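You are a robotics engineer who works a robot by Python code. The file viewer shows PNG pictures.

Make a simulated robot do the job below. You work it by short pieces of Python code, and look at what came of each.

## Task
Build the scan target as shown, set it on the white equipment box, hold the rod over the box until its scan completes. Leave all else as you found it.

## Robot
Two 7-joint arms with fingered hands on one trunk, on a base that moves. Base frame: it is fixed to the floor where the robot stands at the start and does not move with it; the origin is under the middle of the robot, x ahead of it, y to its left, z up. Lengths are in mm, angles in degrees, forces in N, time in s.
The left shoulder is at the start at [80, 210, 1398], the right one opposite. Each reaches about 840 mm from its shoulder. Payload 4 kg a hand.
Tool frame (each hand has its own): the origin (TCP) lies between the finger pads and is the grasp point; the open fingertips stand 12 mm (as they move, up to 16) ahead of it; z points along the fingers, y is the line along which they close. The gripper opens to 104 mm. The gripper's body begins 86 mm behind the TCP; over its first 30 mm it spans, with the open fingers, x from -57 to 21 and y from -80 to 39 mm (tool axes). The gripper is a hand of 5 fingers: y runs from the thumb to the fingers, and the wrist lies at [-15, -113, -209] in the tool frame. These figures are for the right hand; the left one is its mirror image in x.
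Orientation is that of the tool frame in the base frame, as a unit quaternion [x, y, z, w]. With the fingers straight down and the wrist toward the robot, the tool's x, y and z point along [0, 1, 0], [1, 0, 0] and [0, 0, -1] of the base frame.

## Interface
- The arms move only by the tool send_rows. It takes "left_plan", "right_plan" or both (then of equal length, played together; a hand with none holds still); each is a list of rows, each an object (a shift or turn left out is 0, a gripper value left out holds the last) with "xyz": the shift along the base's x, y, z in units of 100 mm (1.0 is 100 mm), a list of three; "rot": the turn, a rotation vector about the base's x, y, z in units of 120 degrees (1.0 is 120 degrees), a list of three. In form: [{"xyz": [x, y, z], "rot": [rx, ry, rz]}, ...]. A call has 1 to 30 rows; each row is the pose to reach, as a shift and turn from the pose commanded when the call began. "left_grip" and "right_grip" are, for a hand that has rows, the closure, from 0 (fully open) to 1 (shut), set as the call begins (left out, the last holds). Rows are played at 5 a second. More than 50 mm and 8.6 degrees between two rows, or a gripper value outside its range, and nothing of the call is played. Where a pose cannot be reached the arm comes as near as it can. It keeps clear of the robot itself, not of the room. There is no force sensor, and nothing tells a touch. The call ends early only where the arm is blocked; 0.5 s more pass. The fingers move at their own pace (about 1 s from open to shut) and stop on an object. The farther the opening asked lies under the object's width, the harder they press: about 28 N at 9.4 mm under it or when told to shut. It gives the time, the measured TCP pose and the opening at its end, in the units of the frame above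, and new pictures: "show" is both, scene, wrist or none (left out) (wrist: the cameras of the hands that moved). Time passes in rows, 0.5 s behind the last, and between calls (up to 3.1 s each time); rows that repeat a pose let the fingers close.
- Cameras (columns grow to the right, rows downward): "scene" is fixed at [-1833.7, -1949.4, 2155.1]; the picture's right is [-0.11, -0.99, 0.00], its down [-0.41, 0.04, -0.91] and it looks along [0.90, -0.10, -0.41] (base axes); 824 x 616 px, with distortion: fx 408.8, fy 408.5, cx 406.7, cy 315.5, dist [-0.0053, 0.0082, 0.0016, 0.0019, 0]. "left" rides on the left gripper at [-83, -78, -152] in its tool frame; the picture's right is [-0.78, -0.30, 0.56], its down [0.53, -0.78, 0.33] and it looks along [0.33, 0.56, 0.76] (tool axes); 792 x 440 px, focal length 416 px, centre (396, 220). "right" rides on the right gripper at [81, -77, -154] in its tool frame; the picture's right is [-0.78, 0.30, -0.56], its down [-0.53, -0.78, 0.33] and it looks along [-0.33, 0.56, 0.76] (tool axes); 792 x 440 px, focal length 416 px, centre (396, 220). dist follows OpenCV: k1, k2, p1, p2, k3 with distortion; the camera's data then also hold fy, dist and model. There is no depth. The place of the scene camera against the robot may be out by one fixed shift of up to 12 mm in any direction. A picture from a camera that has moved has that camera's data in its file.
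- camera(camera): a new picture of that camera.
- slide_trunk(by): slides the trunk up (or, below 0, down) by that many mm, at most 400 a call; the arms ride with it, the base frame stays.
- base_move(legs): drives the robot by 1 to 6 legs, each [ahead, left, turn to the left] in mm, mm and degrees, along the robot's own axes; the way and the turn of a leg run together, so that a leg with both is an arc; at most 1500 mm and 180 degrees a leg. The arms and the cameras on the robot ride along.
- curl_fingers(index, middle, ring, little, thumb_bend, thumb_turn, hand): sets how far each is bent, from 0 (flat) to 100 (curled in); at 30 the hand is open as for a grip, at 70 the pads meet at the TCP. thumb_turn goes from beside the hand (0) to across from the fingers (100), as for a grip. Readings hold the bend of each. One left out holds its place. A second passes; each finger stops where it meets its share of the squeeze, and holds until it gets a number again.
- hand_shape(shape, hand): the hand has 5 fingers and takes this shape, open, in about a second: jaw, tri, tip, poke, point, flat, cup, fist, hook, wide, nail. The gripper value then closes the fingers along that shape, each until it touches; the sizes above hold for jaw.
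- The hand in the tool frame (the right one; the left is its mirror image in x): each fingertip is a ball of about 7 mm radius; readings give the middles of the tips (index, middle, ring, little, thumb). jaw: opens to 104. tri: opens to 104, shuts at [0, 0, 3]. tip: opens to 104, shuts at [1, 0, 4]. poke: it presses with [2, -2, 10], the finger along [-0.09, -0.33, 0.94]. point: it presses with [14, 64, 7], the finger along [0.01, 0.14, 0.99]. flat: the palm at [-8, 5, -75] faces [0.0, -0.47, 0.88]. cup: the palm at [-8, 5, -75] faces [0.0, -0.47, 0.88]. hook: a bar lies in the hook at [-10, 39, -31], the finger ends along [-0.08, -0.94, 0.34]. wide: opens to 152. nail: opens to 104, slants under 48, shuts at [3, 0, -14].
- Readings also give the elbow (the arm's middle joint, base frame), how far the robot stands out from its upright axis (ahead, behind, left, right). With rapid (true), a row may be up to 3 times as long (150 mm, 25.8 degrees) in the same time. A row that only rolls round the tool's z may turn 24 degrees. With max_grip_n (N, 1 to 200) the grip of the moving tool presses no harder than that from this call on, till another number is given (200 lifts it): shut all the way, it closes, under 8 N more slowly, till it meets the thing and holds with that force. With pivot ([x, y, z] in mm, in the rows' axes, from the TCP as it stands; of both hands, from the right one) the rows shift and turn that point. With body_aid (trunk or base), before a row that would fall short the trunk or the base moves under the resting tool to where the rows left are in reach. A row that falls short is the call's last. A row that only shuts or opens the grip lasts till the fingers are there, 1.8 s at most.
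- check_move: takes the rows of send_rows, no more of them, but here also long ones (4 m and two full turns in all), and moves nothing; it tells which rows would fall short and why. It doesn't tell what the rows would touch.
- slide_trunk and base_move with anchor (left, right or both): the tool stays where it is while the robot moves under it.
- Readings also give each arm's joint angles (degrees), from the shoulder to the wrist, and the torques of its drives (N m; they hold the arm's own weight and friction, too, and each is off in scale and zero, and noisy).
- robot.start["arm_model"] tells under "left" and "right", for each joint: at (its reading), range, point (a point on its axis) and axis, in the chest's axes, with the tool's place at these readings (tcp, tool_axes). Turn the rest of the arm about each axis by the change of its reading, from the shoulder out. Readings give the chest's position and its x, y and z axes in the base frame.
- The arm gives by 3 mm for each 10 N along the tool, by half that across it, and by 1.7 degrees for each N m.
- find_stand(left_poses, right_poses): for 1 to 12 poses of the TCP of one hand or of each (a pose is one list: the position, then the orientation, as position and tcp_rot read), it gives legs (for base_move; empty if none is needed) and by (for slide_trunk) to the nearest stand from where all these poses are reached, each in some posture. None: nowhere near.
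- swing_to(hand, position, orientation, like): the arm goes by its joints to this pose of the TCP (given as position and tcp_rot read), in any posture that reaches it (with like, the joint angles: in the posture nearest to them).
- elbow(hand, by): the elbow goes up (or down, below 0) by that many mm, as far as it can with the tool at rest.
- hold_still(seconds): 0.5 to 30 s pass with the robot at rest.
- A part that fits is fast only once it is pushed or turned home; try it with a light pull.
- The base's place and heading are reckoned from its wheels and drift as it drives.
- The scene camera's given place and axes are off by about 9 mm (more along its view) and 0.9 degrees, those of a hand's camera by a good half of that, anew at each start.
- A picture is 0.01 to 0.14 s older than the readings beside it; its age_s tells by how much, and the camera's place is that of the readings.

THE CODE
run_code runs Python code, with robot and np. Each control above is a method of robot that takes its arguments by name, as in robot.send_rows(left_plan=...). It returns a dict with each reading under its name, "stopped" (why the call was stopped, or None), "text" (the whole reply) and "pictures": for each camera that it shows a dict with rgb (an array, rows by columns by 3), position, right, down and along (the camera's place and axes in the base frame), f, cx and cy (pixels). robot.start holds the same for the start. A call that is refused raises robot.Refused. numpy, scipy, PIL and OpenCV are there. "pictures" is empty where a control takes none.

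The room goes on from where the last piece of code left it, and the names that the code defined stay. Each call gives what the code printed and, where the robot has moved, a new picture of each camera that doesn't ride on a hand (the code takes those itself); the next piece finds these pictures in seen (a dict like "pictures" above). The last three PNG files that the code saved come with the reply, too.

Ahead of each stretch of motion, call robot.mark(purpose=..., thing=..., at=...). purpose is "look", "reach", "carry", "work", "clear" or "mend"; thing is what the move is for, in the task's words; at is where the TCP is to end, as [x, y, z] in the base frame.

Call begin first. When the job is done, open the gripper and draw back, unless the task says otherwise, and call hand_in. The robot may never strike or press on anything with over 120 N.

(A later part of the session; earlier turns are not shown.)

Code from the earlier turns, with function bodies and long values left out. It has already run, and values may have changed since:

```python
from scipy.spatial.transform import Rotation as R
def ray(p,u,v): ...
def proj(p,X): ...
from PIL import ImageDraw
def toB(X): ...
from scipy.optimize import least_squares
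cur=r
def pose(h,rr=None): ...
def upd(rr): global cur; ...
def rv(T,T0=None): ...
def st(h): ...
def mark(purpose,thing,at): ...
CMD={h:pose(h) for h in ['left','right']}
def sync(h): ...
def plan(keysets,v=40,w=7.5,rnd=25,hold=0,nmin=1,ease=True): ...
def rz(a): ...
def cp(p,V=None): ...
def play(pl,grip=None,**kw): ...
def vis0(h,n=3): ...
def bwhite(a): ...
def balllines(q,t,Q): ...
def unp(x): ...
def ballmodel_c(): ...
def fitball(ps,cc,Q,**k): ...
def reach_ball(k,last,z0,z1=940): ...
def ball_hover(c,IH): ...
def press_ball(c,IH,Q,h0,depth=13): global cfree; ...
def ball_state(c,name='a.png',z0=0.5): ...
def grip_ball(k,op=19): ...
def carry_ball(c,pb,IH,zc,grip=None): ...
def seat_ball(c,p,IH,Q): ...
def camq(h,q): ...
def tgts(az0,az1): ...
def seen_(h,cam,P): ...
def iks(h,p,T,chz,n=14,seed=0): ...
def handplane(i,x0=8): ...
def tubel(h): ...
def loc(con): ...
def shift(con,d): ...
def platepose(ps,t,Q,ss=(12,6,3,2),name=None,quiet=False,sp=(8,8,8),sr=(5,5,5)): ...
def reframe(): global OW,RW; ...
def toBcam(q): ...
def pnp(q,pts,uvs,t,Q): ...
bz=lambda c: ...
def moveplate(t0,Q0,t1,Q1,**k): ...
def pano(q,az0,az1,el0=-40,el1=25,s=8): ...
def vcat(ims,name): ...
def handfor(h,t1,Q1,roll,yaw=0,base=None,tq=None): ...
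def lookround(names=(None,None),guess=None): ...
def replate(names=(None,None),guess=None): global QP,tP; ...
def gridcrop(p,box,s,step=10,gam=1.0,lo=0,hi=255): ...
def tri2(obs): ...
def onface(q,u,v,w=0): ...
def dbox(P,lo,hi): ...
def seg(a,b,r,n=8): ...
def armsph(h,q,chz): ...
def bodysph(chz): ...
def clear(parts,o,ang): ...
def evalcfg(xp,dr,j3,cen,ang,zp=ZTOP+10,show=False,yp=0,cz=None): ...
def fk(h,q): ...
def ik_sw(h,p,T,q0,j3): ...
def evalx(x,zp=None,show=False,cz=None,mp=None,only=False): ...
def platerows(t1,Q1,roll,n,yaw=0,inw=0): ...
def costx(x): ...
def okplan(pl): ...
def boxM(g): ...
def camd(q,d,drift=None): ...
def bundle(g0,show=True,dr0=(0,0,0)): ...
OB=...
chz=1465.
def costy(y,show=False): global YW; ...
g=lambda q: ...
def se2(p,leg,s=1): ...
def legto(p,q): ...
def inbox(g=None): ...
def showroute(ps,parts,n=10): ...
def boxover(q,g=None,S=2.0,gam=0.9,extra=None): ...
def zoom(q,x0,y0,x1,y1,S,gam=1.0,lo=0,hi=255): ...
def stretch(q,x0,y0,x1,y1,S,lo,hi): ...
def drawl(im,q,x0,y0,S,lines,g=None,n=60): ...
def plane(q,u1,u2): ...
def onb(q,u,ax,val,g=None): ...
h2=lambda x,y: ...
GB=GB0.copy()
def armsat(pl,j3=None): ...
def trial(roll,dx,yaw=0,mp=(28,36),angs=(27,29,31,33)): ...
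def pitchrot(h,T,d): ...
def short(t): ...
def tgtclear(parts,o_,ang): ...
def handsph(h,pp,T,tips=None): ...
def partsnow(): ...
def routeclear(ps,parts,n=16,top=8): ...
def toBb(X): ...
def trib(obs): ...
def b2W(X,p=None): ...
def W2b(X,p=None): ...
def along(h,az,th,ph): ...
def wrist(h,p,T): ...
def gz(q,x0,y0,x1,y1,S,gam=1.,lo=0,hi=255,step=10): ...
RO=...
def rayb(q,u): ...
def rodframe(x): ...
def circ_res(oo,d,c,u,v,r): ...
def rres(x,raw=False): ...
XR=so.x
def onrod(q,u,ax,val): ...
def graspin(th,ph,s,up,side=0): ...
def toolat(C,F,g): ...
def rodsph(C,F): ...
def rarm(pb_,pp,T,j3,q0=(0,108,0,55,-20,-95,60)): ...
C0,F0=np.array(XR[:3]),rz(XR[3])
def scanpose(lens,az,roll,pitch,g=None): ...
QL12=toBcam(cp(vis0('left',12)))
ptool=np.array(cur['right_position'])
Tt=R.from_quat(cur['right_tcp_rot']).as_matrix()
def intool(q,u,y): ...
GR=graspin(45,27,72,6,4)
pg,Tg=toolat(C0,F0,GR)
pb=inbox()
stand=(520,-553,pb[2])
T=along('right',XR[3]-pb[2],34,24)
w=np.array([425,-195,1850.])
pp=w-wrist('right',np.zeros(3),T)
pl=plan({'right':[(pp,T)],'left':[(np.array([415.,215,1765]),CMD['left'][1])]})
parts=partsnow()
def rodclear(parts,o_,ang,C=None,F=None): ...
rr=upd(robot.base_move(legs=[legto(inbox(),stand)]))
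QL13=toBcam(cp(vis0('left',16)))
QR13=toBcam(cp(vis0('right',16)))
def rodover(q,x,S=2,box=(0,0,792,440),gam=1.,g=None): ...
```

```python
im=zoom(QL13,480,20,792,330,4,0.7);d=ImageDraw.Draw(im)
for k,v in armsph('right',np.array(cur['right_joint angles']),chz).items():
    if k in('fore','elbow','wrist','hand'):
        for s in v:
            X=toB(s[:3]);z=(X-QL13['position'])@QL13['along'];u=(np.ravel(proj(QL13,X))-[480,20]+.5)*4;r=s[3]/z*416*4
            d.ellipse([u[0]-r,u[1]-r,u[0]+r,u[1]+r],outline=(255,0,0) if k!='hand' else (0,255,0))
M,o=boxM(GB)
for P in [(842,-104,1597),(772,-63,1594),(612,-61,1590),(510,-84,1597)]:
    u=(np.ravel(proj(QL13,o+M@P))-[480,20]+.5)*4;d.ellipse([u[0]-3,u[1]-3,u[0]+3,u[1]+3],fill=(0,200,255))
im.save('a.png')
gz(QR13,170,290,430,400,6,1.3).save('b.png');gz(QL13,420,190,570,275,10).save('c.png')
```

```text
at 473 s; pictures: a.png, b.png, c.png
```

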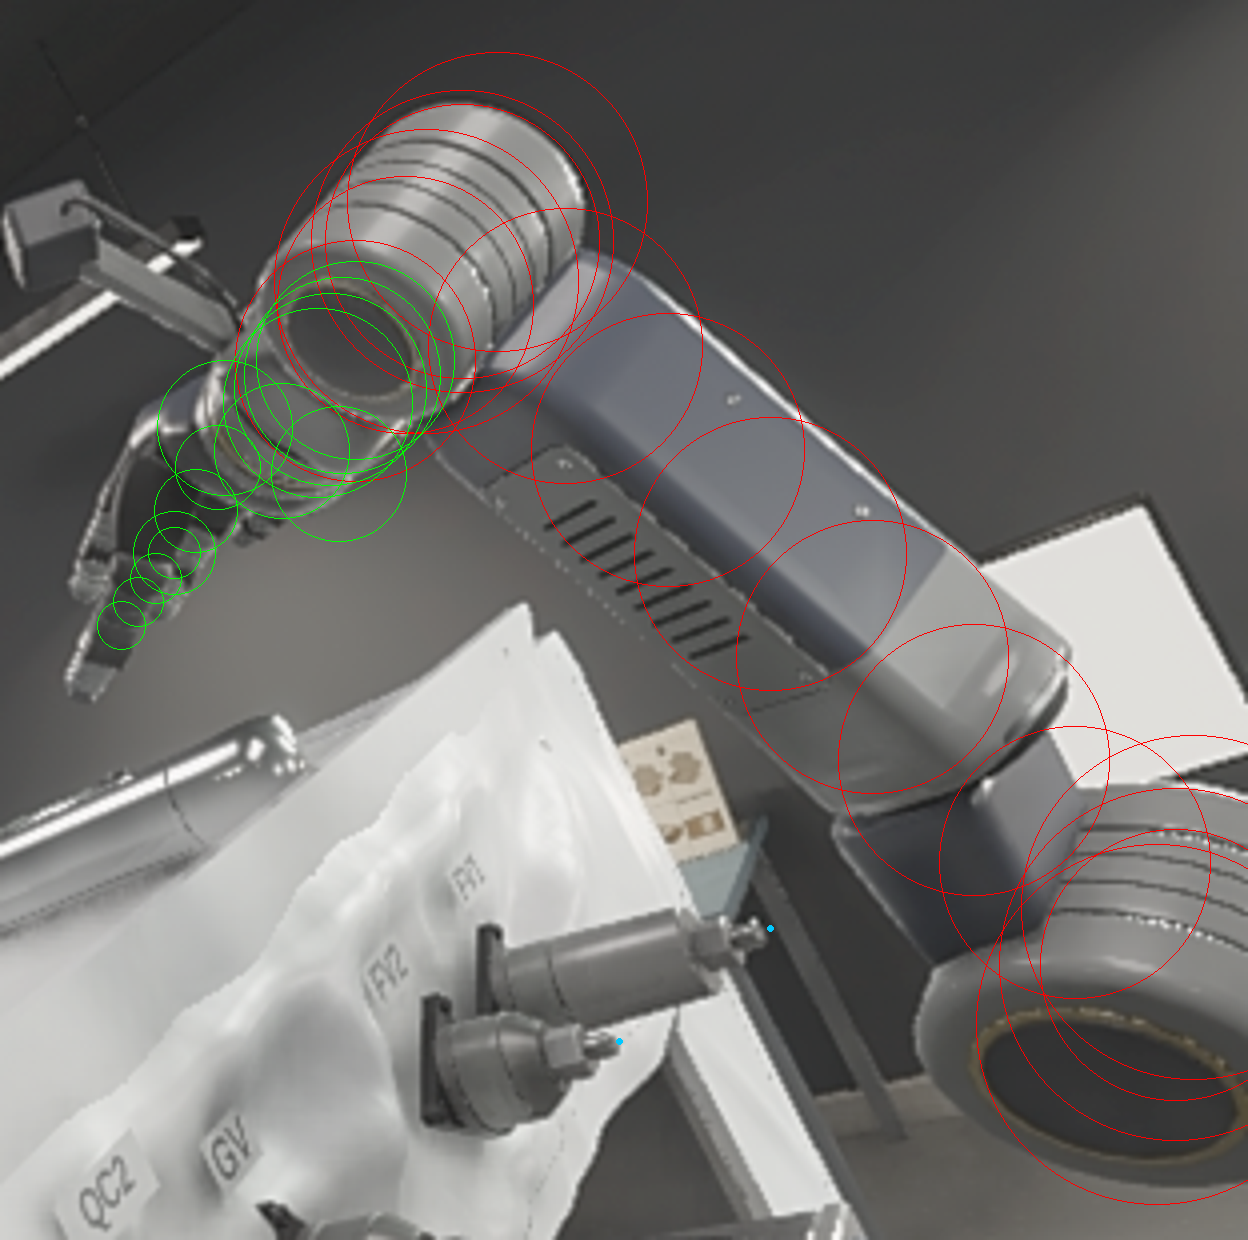

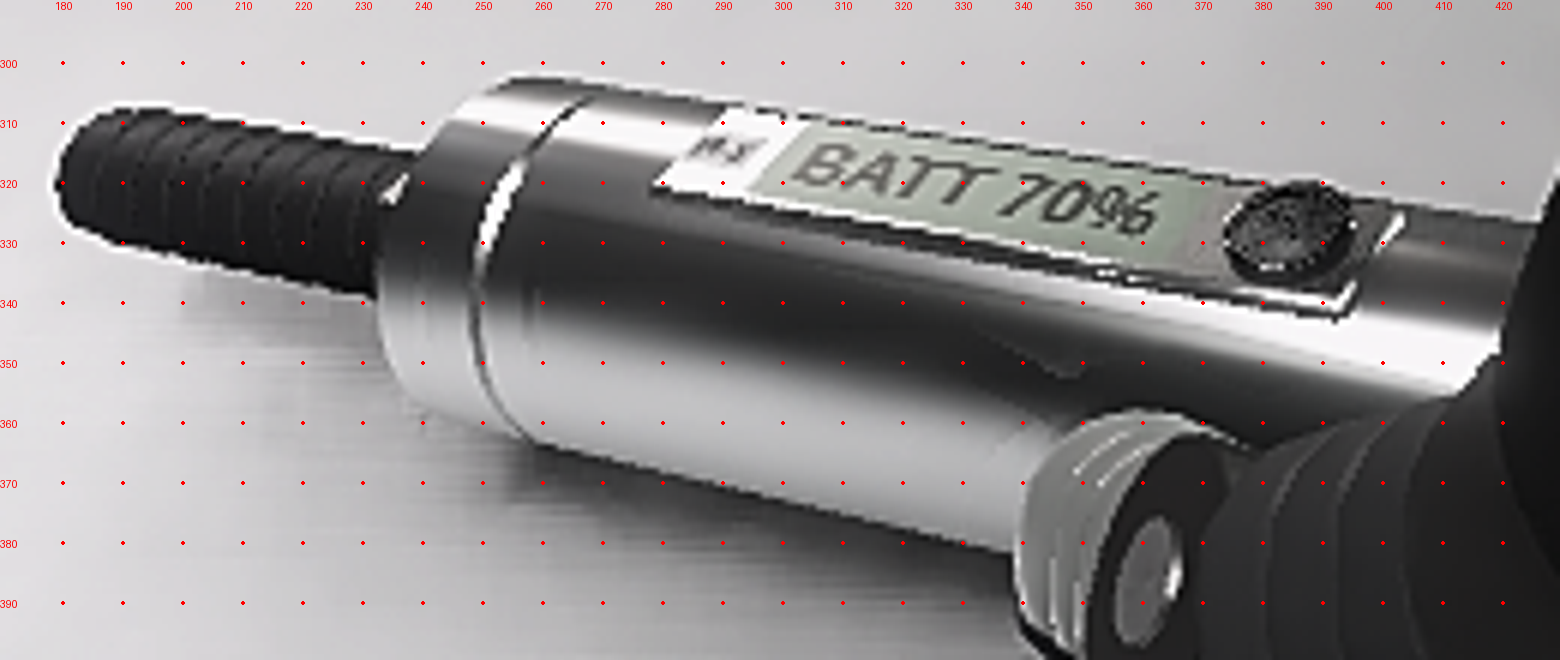

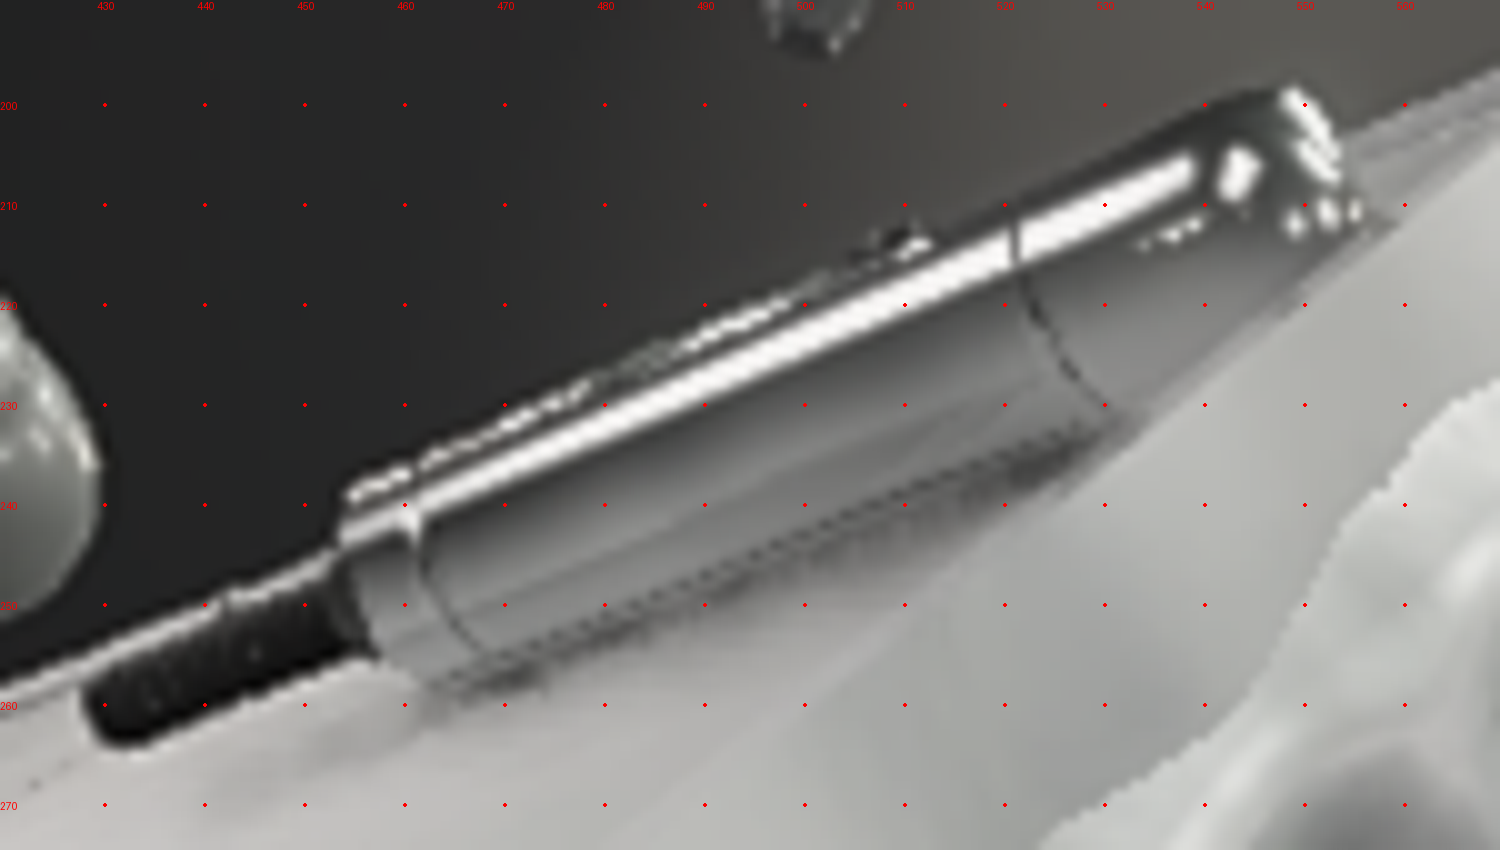

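```python
RO0=RO
RO=dict(cyl=[(QR13,u) for u in [(260,302.3),(280,305),(410,324.3),(424,326.3),(260,363.3),(300,372.5),(335,381)]]+[(QL13,u) for u in [(455,237.5),(521,210.5),(535,204.2),(468,255.5),(525,232.7)]],
 r1=[(QL13,u) for u in [(521,214),(524,222.5),(530,230)]],
 r2=[(QR13,u) for u in [(266,306.5),(257,315),(250.5,330),(248.7,342),(251,354),(258,362)]]+[(QL13,u) for u in [(460.5,241),(462,247),(467.5,254.5)]],
 dt=[(QL13,(548.5,198.5))])
def f2(v):
    x=XR.copy();x[:4]=v[:4];x[4]=v[4];x[6]=v[5];return np.r_[rres(x)[:-2],v[4]/.3,(v[5]-22.3)/.5]
so=least_squares(f2,np.r_[XR[:5],XR[6]],loss='soft_l1');XR2=XR.copy();XR2[:5]=so.x[:5];XR2[6]=so.x[5];print(so.x.round(1),{k:np.round(v,1).tolist() for k,v in rres(XR2,True).items()})
C,F=rodframe(XR2);print('button',onrod(QR13,(384.5,328),2,XR[6]+3),'display corners',onrod(QR13,(304,310.5),2,23),onrod(QR13,(294,322.5),2,23))
_arm0=armsph
def armsph(h,q,chz):
    d=_arm0(h,q,chz);pp,T,pts,axs=fk(h,q);pts=pts+[0,0,chz];u=(pts[5]-pts[4]);u/=np.linalg.norm(u)
    d['fore']=seg(pts[4]+u*5,pts[5]-u*70,47,12)+seg(pts[3],pts[4]-u*15,40,6);return d
for k in ('FV1','FV2','GV'): OB.pop(k)
KN={'FV1':[(842,b,1597,r) for b,r in ((-15,24),(-35,24),(-58,26),(-82,13),(-99,6))],'FV2':[(772,b,1594,r) for b,r in ((-18,27),(-43,13),(-58,6))],'GV':[(612,b,1590,r) for b,r in ((-18,27),(-43,13),(-58,6))]}
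_clear0=clear
def clear(parts,o_,ang):
    out=_clear0(parts,o_,ang)
    for nm,s in parts.items():
        s=np.array(s);P=s[:,:3]@rz(ang).T+np.r_[o_,0]
        for k,rs in KN.items():
            rs=np.array(rs,float);out[nm+'/'+k]=(np.linalg.norm(P[:,None]-rs[None,:,:3],axis=2)-s[:,3:4]-rs[None,:,3]).min()
    return out
C0,F0=np.array(XR2[:3]),rz(XR2[3]);pb=inbox()
for s_ in (72,66):
  GRs=graspin(45,27,s_,6,4);pg,Tg=toolat(C0,F0,GRs)
  for st_ in (pb,pb+[0,-15,0]):
    for j3 in (-10,-20,-30): r_=rarm(st_,pg,Tg,j3);print(s_,st_.round(),r_[0].round(),sorted([(round(v),k) for k,v in r_[3].items()])[:7])
```

```text
[ 880.2   56.7 1712.2   97.5   -0.    21.9] {'cyl': [-0.4, -0.1, 0.1, 0.2, 0.3, 0.0, 0.2, 1.3, -0.9, -0.8, -1.8, -1.4], 'r1': [-0.7, -0.6, -0.1], 'r2': [-0.1, 0.0, 0.6, 0.4, 0.3, 0.1, -0.5, -0.5, -0.2], 'dt': [0.6]}
button [56.4  0.8 25.3] display corners [124.9  -5.9  23. ] [124.4   6.7  23. ]
72 [ 519. -551.   89.] [  4. 105. -10.  45. -35. -85.  66.] [(8, 'rhand/lip'), (12, 'rhand/box'), (21, 'rwrist/lip'), (34, 'rfore/lip'), (42, 'rfore/box'), (43, 'rwrist/box'), (44, 'rfore/FV2')]
72 [ 519. -551.   89.] [  8. 106. -20.  45. -24. -88.  70.] [(8, 'rhand/lip'), (12, 'rhand/box'), (21, 'rwrist/lip'), (35, 'rfore/lip'), (43, 'rwrist/box'), (44, 'rfore/box'), (45, 'rfore/FV2')]
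72 [ 519. -551.   89.] [ 13. 108. -30.  45. -13. -89.  74.] [(8, 'rhand/lip'), (12, 'rhand/box'), (21, 'rwrist/lip'), (37, 'rfore/lip'), (42, 'rfore/FV1'), (43, 'rwrist/box'), (46, 'rfore/box')]
72 [ 519. -566.   89.] [  3. 106. -10.  40. -36. -82.  68.] [(8, 'rhand/lip'), (12, 'rhand/box'), (21, 'rwrist/lip'), (38, 'rfore/lip'), (43, 'rwrist/box'), (46, 'rfore/box'), (55, 'rfore/FV2')]
72 [ 519. -566.   89.] [  7. 107. -20.  40. -25. -85.  71.] [(8, 'rhand/lip'), (12, 'rhand/box'), (21, 'rwrist/lip'), (39, 'rfore/lip'), (43, 'rwrist/box'), (48, 'rfore/box'), (56, 'rfore/FV2')]
72 [ 519. -566.   89.] [ 11. 109. -30.  40. -14. -86.  75.] [(8, 'rhand/lip'), (12, 'rhand/box'), (21, 'rwrist/lip'), (41, 'rfore/lip'), (43, 'rwrist/box'), (50, 'rfore/box'), (54, 'rfore/FV1')]
66 [ 519. -551.   89.] [  4. 104. -10.  47. -35. -86.  65.] [(6, 'rhand/lip'), (12, 'rhand/box'), (21, 'rwrist/lip'), (38, 'rfore/lip'), (43, 'rwrist/box'), (45, 'rfore/FV2'), (46, 'relbow/instr2')]
66 [ 519. -551.   89.] [  9. 105. -20.  47. -24. -89.  69.] [(6, 'rhand/lip'), (12, 'rhand/box'), (21, 'rwrist/lip'), (39, 'rfore/lip'), (43, 'rwrist/box'), (46, 'rfore/FV2'), (47, 'rfore/FV1')]
66 [ 519. -551.   89.] [ 14. 107. -30.  47. -12. -90.  74.] [(6, 'rhand/lip'), (12, 'rhand/box'), (21, 'rwrist/lip'), (41, 'rfore/FV1'), (42, 'rfore/lip'), (43, 'rwrist/box'), (46, 'relbow/instr2')]
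66 [ 519. -566.   89.] [  3. 106. -10.  42. -35. -84.  67.] [(6, 'rhand/lip'), (12, 'rhand/box'), (21, 'rwrist/lip'), (42, 'rfore/lip'), (43, 'rwrist/box'), (50, 'rfore/box'), (56, 'rfore/FV2')]
66 [ 519. -566.   89.] [  8. 107. -20.  42. -24. -86.  71.] [(6, 'rhand/lip'), (12, 'rhand/box'), (21, 'rwrist/lip'), (43, 'rfore/lip'), (43, 'rwrist/box'), (51, 'rfore/box'), (57, 'rfore/FV1')]
66 [ 519. -566.   89.] [ 12. 109. -30.  42. -13. -87.  75.] [(6, 'rhand/lip'), (12, 'rhand/box'), (21, 'rwrist/lip'), (43, 'rwrist/box'), (45, 'rfore/lip'), (53, 'rfore/FV1'), (54, 'rfore/box')]
at 473 s; pictures: none, as the robot has not moved
```

```python
GR=graspin(45,27,71,6,4)
def Wpose(pp,T): pb=inbox();return b2W(pp,pb),rz(pb[2]).T@T
pre=Wpose(*toolat(C0,F0,graspin(45,27,66,32,3)))
sync('right');pl=plan({'right':[pre]},v=22,w=4);okplan(pl);print(len(pl['right']))
mark('reach','rod',Wpose(*toolat(C0,F0,GR))[0]);rr=play(pl);st('right');print(pre[0])
QL14=toBcam(cp(vis0('left',12)));r14=vis0('right',12);QR14=toBcam(cp(r14))
rodover(QR14,XR2).save('a.png');rodover(QL14,XR2,5,(420,80,720,290),.8).save('b.png');gz(QR14,150,200,450,380,5,1.2).save('c.png')
```

```text
5
right tcp [ 675.7 -327.8 1742.2] rot [ 18.1 -51.2 -65. ] open 63.2 q [10.4, 109.9, -24.5, 46.5, -17.9, -91.3, 70.2] t 474.5
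[ 678.8 -325.7 1742. ]
at 474 s; pictures: scene, a.png, b.png, c.png
```

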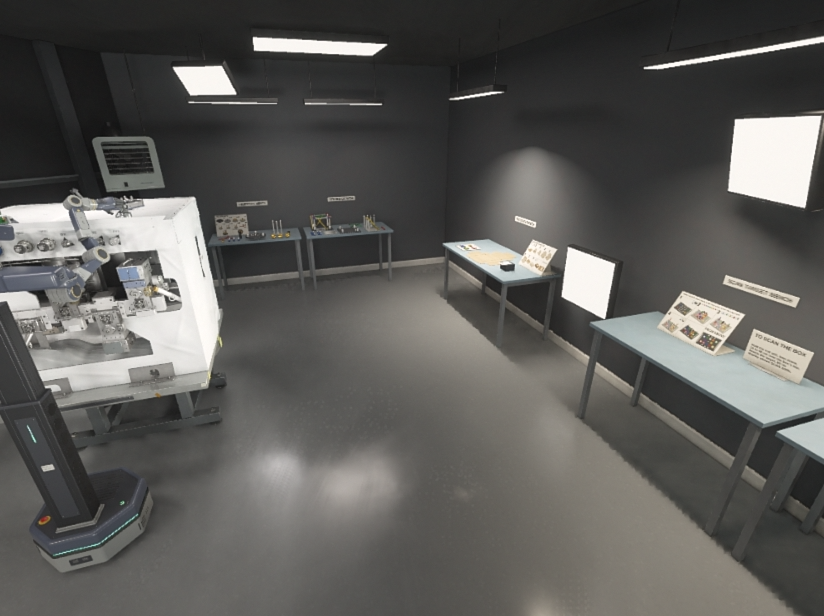

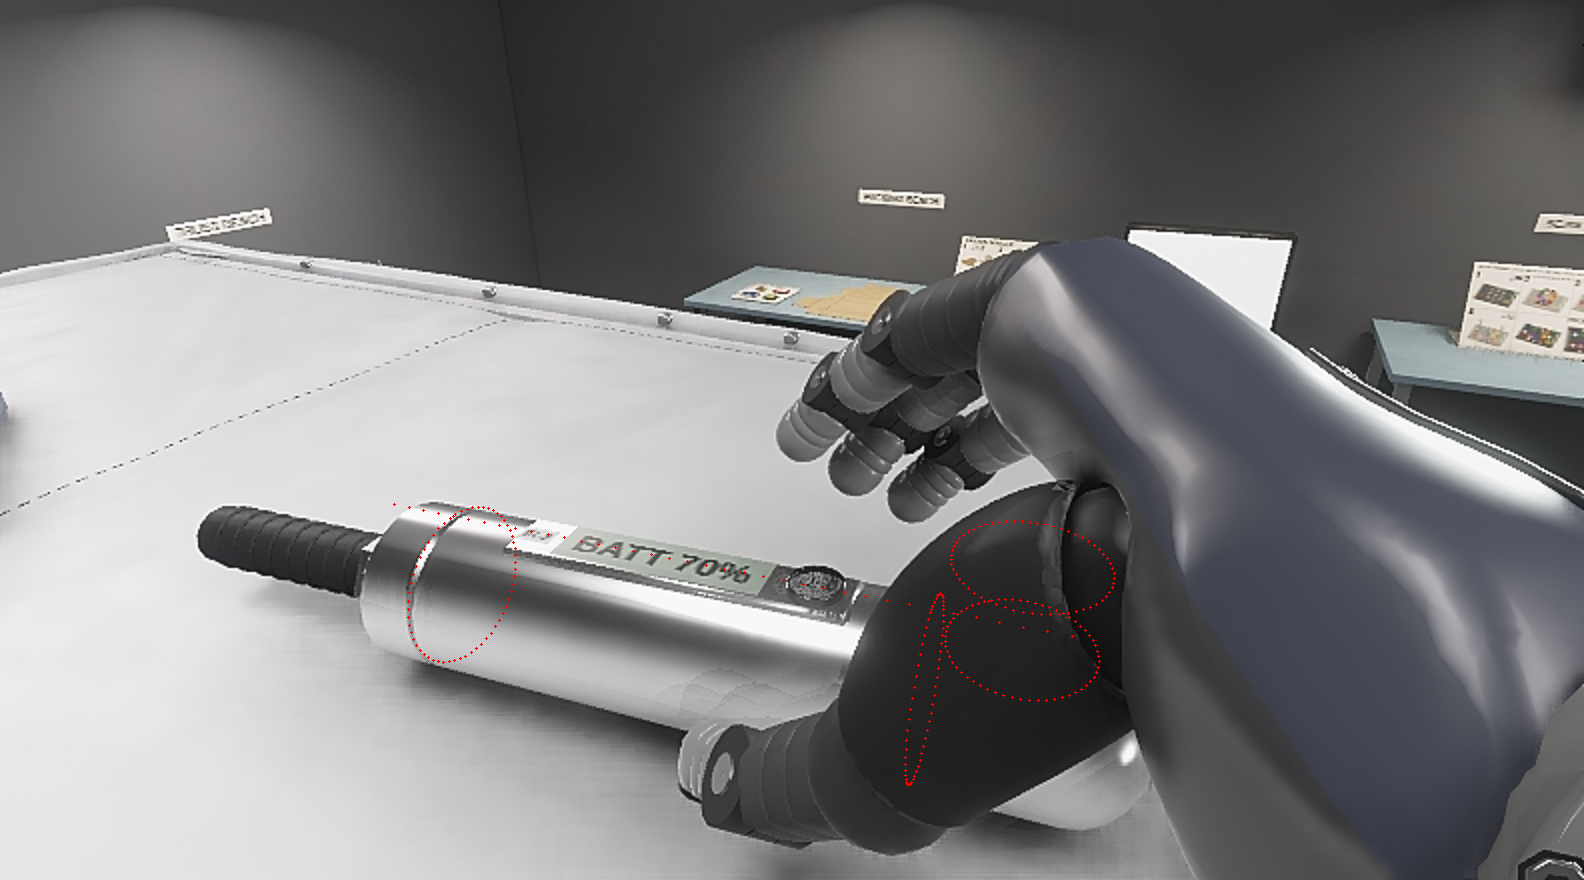

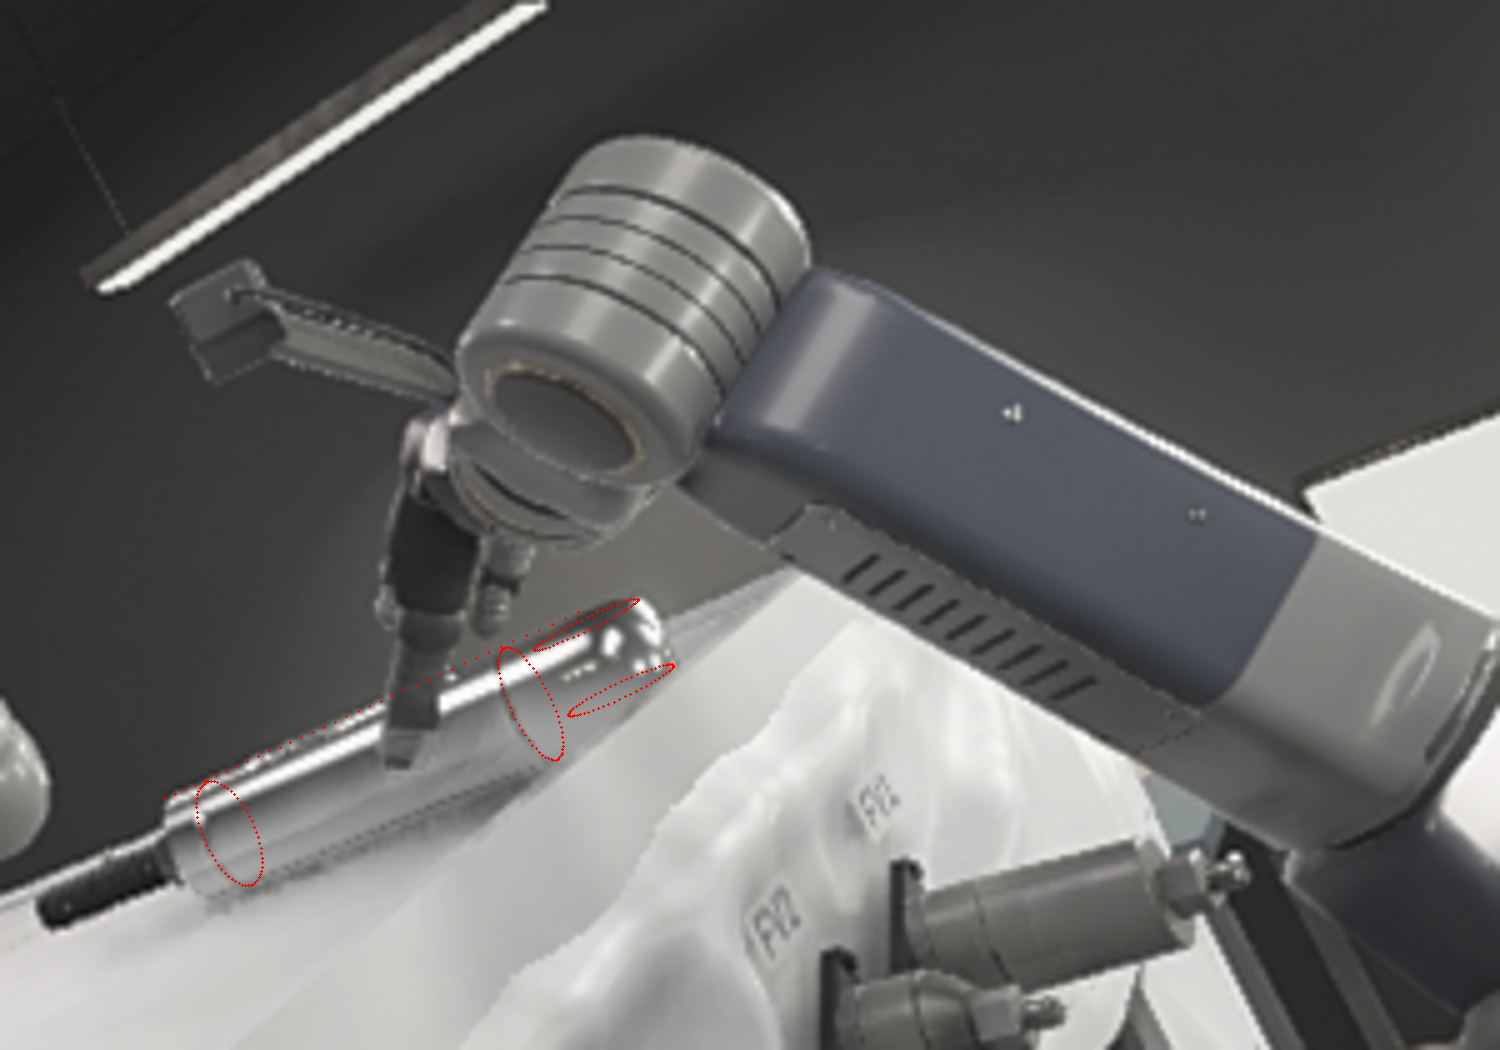

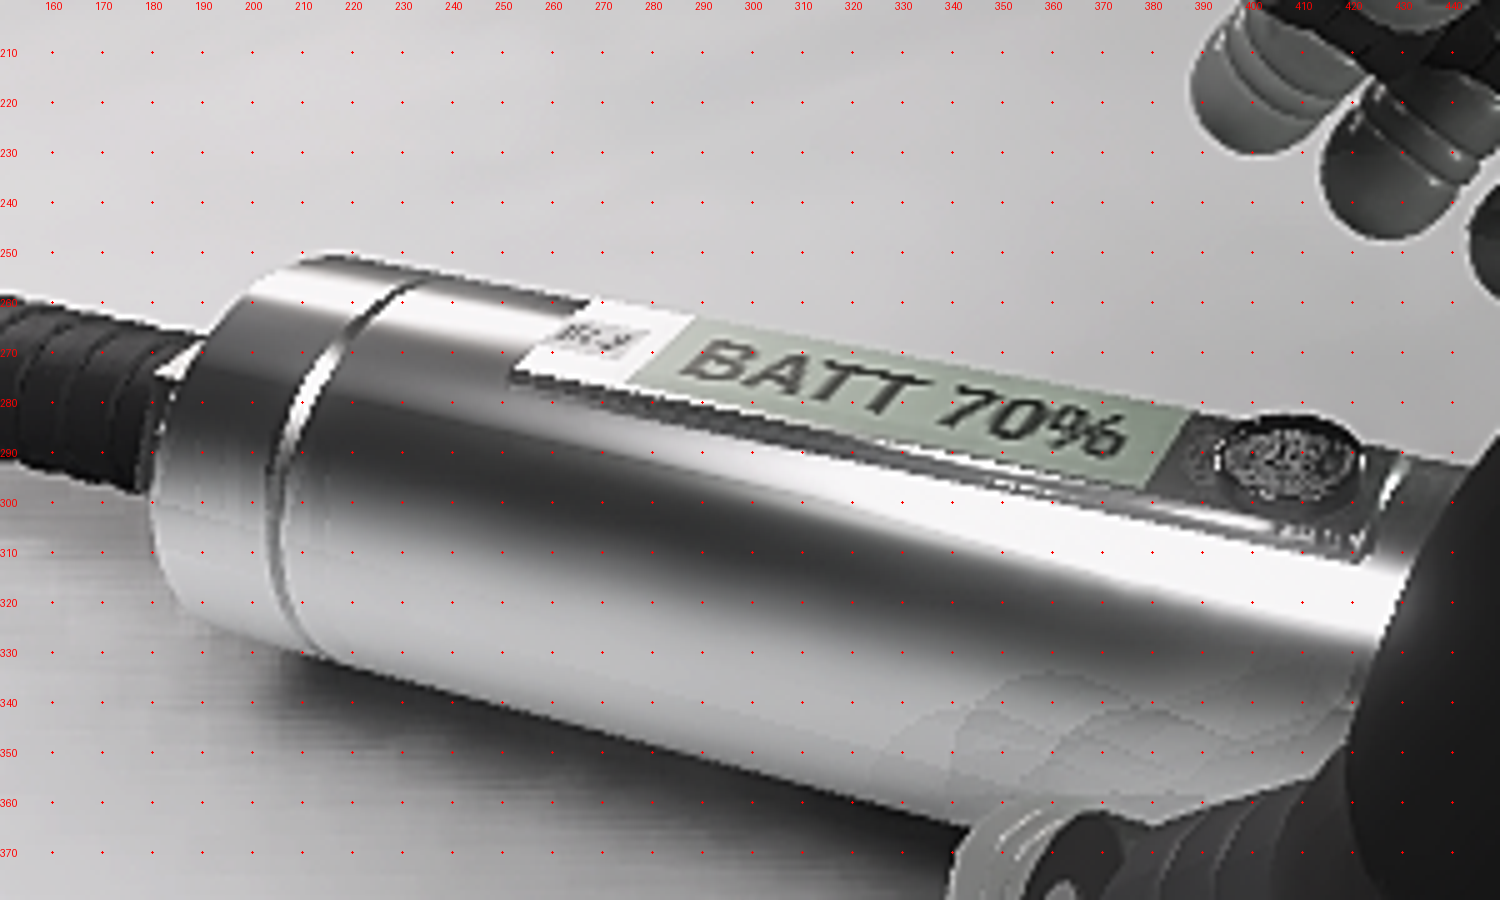

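```python
for u in [(420+680/5,80+480/5),(420+800/5,80+565/5),(420+1000/5,80+675/5),(420+1290/5,80+840/5)]:
    print([onb(QL14,u,0,a).round().tolist() for a in (700,740,790)])
q=np.array(cur['right_joint angles']);pts=fk('right',q)[2]+[0,0,chz];print([W2b(pts[i]).round().tolist() for i in (3,4,5)])
for u in [(420+800/5,80+570/5),(420+660/5,80+700/5),(420+400/5,80+900/5)]: print('lip',onb(QL14,u,1,0).round())
tcpb=W2b(r14['vt']);Tb=rz(inbox()[2])@r14['vT'];print('tcp in rod frame',((tcpb-C0)@F0).round(1),graspin(45,27,66,32,3)[0].round(1),rv(F0.T@Tb,GR[1]) )
```

```text
[[700.0, -64.0, 1769.0], [740.0, -49.0, 1767.0], [790.0, -30.0, 1765.0]]
[[700.0, -80.0, 1738.0], [740.0, -66.0, 1734.0], [790.0, -49.0, 1729.0]]
[[700.0, -109.0, 1697.0], [740.0, -97.0, 1689.0], [790.0, -83.0, 1680.0]]
[[700.0, -146.0, 1641.0], [740.0, -137.0, 1629.0], [790.0, -126.0, 1614.0]]
[[797.0, -199.0, 1551.0], [768.0, -170.0, 1640.0], [725.0, -74.0, 1815.0]]
lip [ 931.    0. 1712.]
lip [ 777.    0. 1709.]
lip [ 598.    0. 1713.]
tcp in rod frame [60.2  9.9 31.8] [66.  11.9 29.9] [ 0.1 -0.5  0.1]
at 474 s; pictures: none, as the robot has not moved
```

```python
goal=Wpose(*toolat(C0,F0,GR));dlt=goal[0]-r14['vt'];print(dlt)
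p0_,T0_=CMD['right'];T1=goal[1]@r14['vT'].T@T0_
pl={'right':[(p0_+dlt*s,T1) for s in (.3,.65,.9,1.)]};okplan(pl)
free=np.array(cur['right_joint torques'])
rr=play(pl);st('right');print(np.array(cur['right_joint torques'])-free)
r15=vis0('right',12);QR15=toBcam(cp(r15));QL15=toBcam(cp(vis0('left',12)))
tcpb=W2b(r15['vt']);Tb=rz(inbox()[2])@r15['vT'];print('tcp in rod frame',((tcpb-C0)@F0).round(1),GR[0].round(1),rv(F0.T@Tb,GR[1]))
print([((tcpb+Tb@np.array(t)-C0)@F0).round(1).tolist() for t in cur['right_fingertips']])
rodover(QR15,XR2).save('a.png');rodover(QL15,XR2,5,(420,80,720,290),.8).save('b.png')
```

```text
[ 12.3  -8.9 -24.6]
right tcp [ 687.6 -337.1 1720.2] rot [ 17.8 -51.  -64.6] open 63.6 q [11.5, 106.4, -24.5, 47.8, -18.1, -89.6, 70.7] t 475.6
[ 0.3  0.8 -0.2  0.2  0.  -0.1 -0. ]
tcp in rod frame [72.7 -3.6  8.1] [71.  -0.8  7.2] [-0.1  0.   0.1]
[[79.6, -37.3, 27.0], [68.1, -44.1, 16.8], [53.2, -48.4, 9.6], [15.5, -74.3, 29.0], [74.6, 29.9, -11.1]]
at 476 s; pictures: scene, a.png, b.png
```

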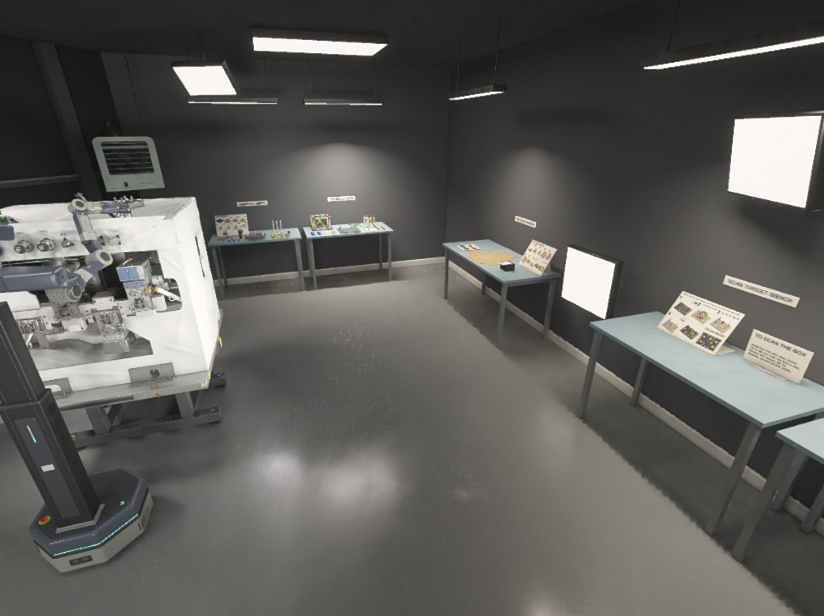

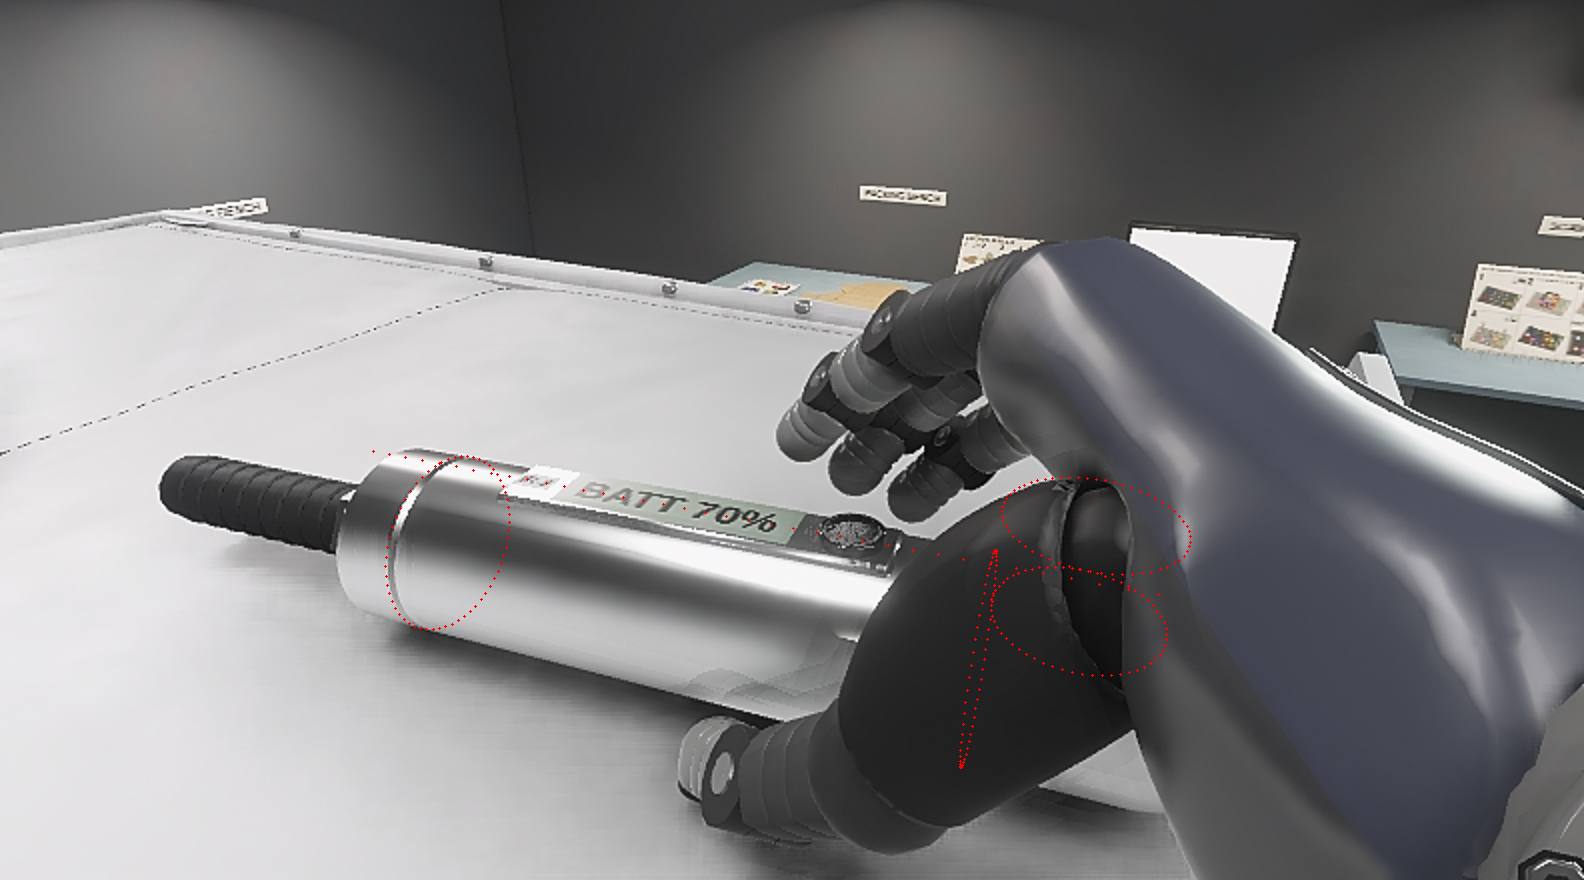

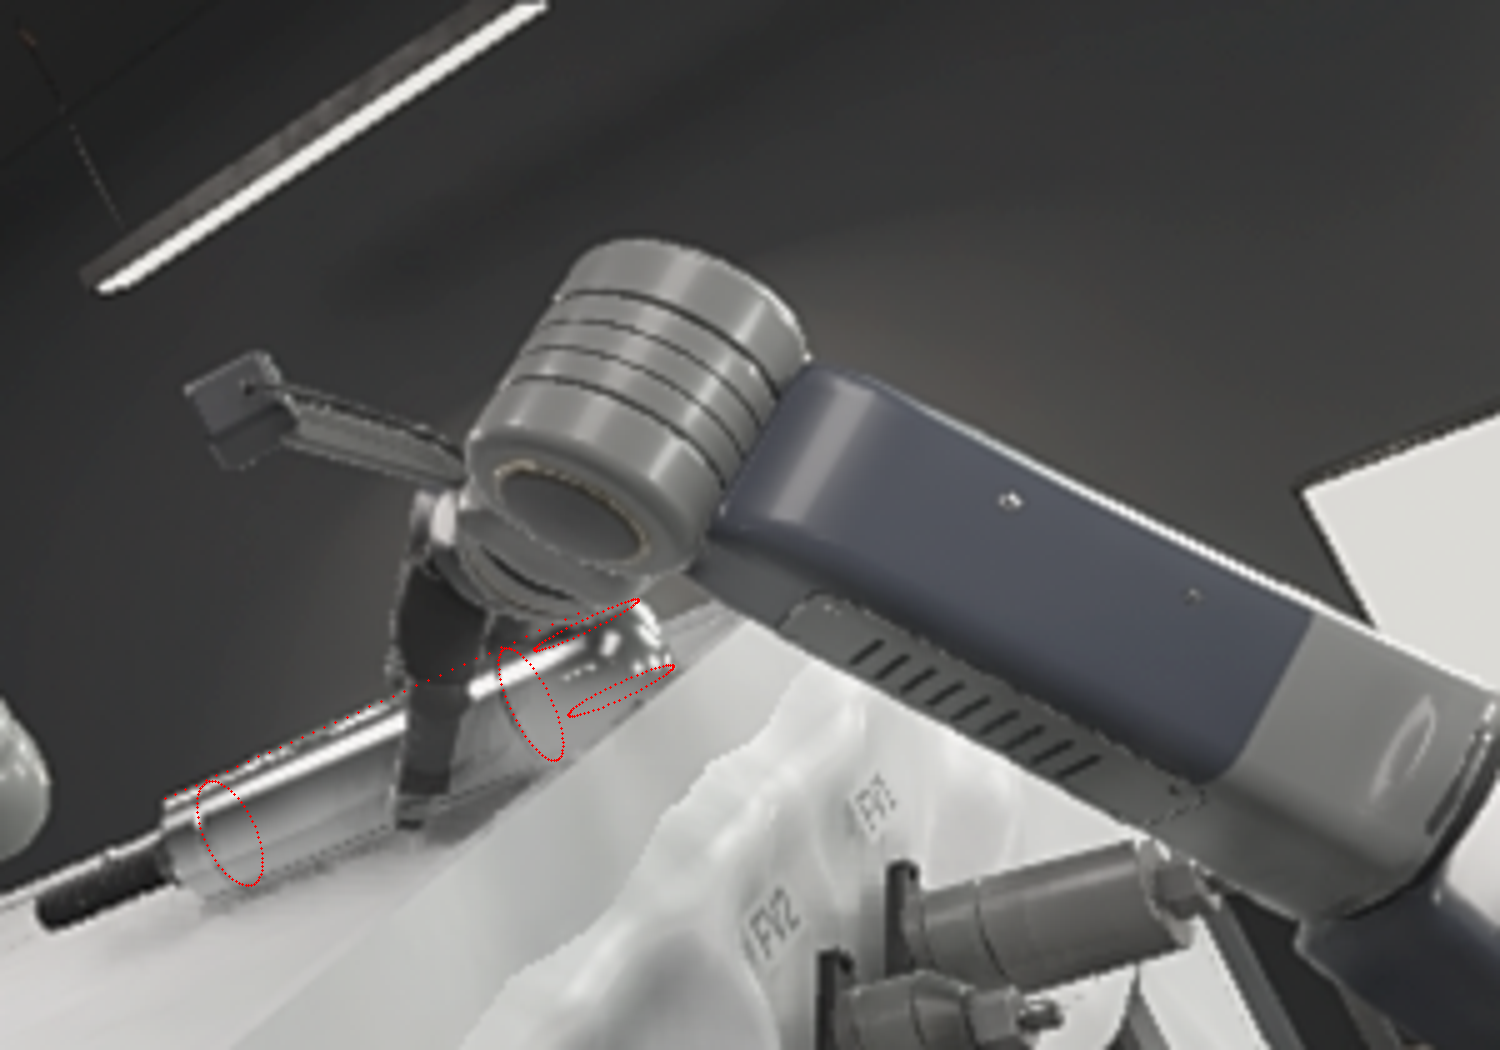

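```python
robot.mark(purpose='reach',thing='rod',at=toBb(tcpb))
rr=upd(robot.curl_fingers(hand='right',index=64,middle=64,ring=64,thumb_bend=55))
print(cur['right_opening'],cur['right_bend'],cur['right_fingertips'],np.array(cur['right_joint torques'])-free)
r16=vis0('right',12);QR16=toBcam(cp(r16));QL16=toBcam(cp(vis0('left',12)))
tcpb=W2b(r16['vt']);Tb=rz(inbox()[2])@r16['vT'];print('tcp in rod frame',((tcpb-C0)@F0).round(1))
tp=[((tcpb+Tb@np.array(t)-C0)@F0) for t in cur['right_fingertips']];print([(t.round(1).tolist(),round(np.hypot(*t[1:]),1)) for t in tp])
rodover(QR16,XR2).save('a.png');rodover(QL16,XR2,5,(420,80,720,290),.8).save('b.png')
```

```text
36.7 [62.0, 60.0, 65.0, 9.0, 51.0, 100.0] [[5.8, 16.9, 5.5], [-11.2, 17.3, 5.6], [-28.3, 14.1, 0.0], [-50.2, 72.4, -30.9], [-0.3, -33.8, 2.6]] [-1.1 -2.8  0.2 -1.1  1.1 -1.7 -0.2]
tcp in rod frame [71.1 -4.1 10.9]
[([79.1, -18.9, 18.9], np.float64(26.7)), ([67.2, -24.9, 8.3], np.float64(26.3)), ([51.2, -25.9, -0.4], np.float64(25.9)), ([14.0, -74.8, 32.2], np.float64(81.4)), ([72.6, 25.0, -6.6], np.float64(25.8))]
at 477 s; pictures: scene, a.png, b.png
```

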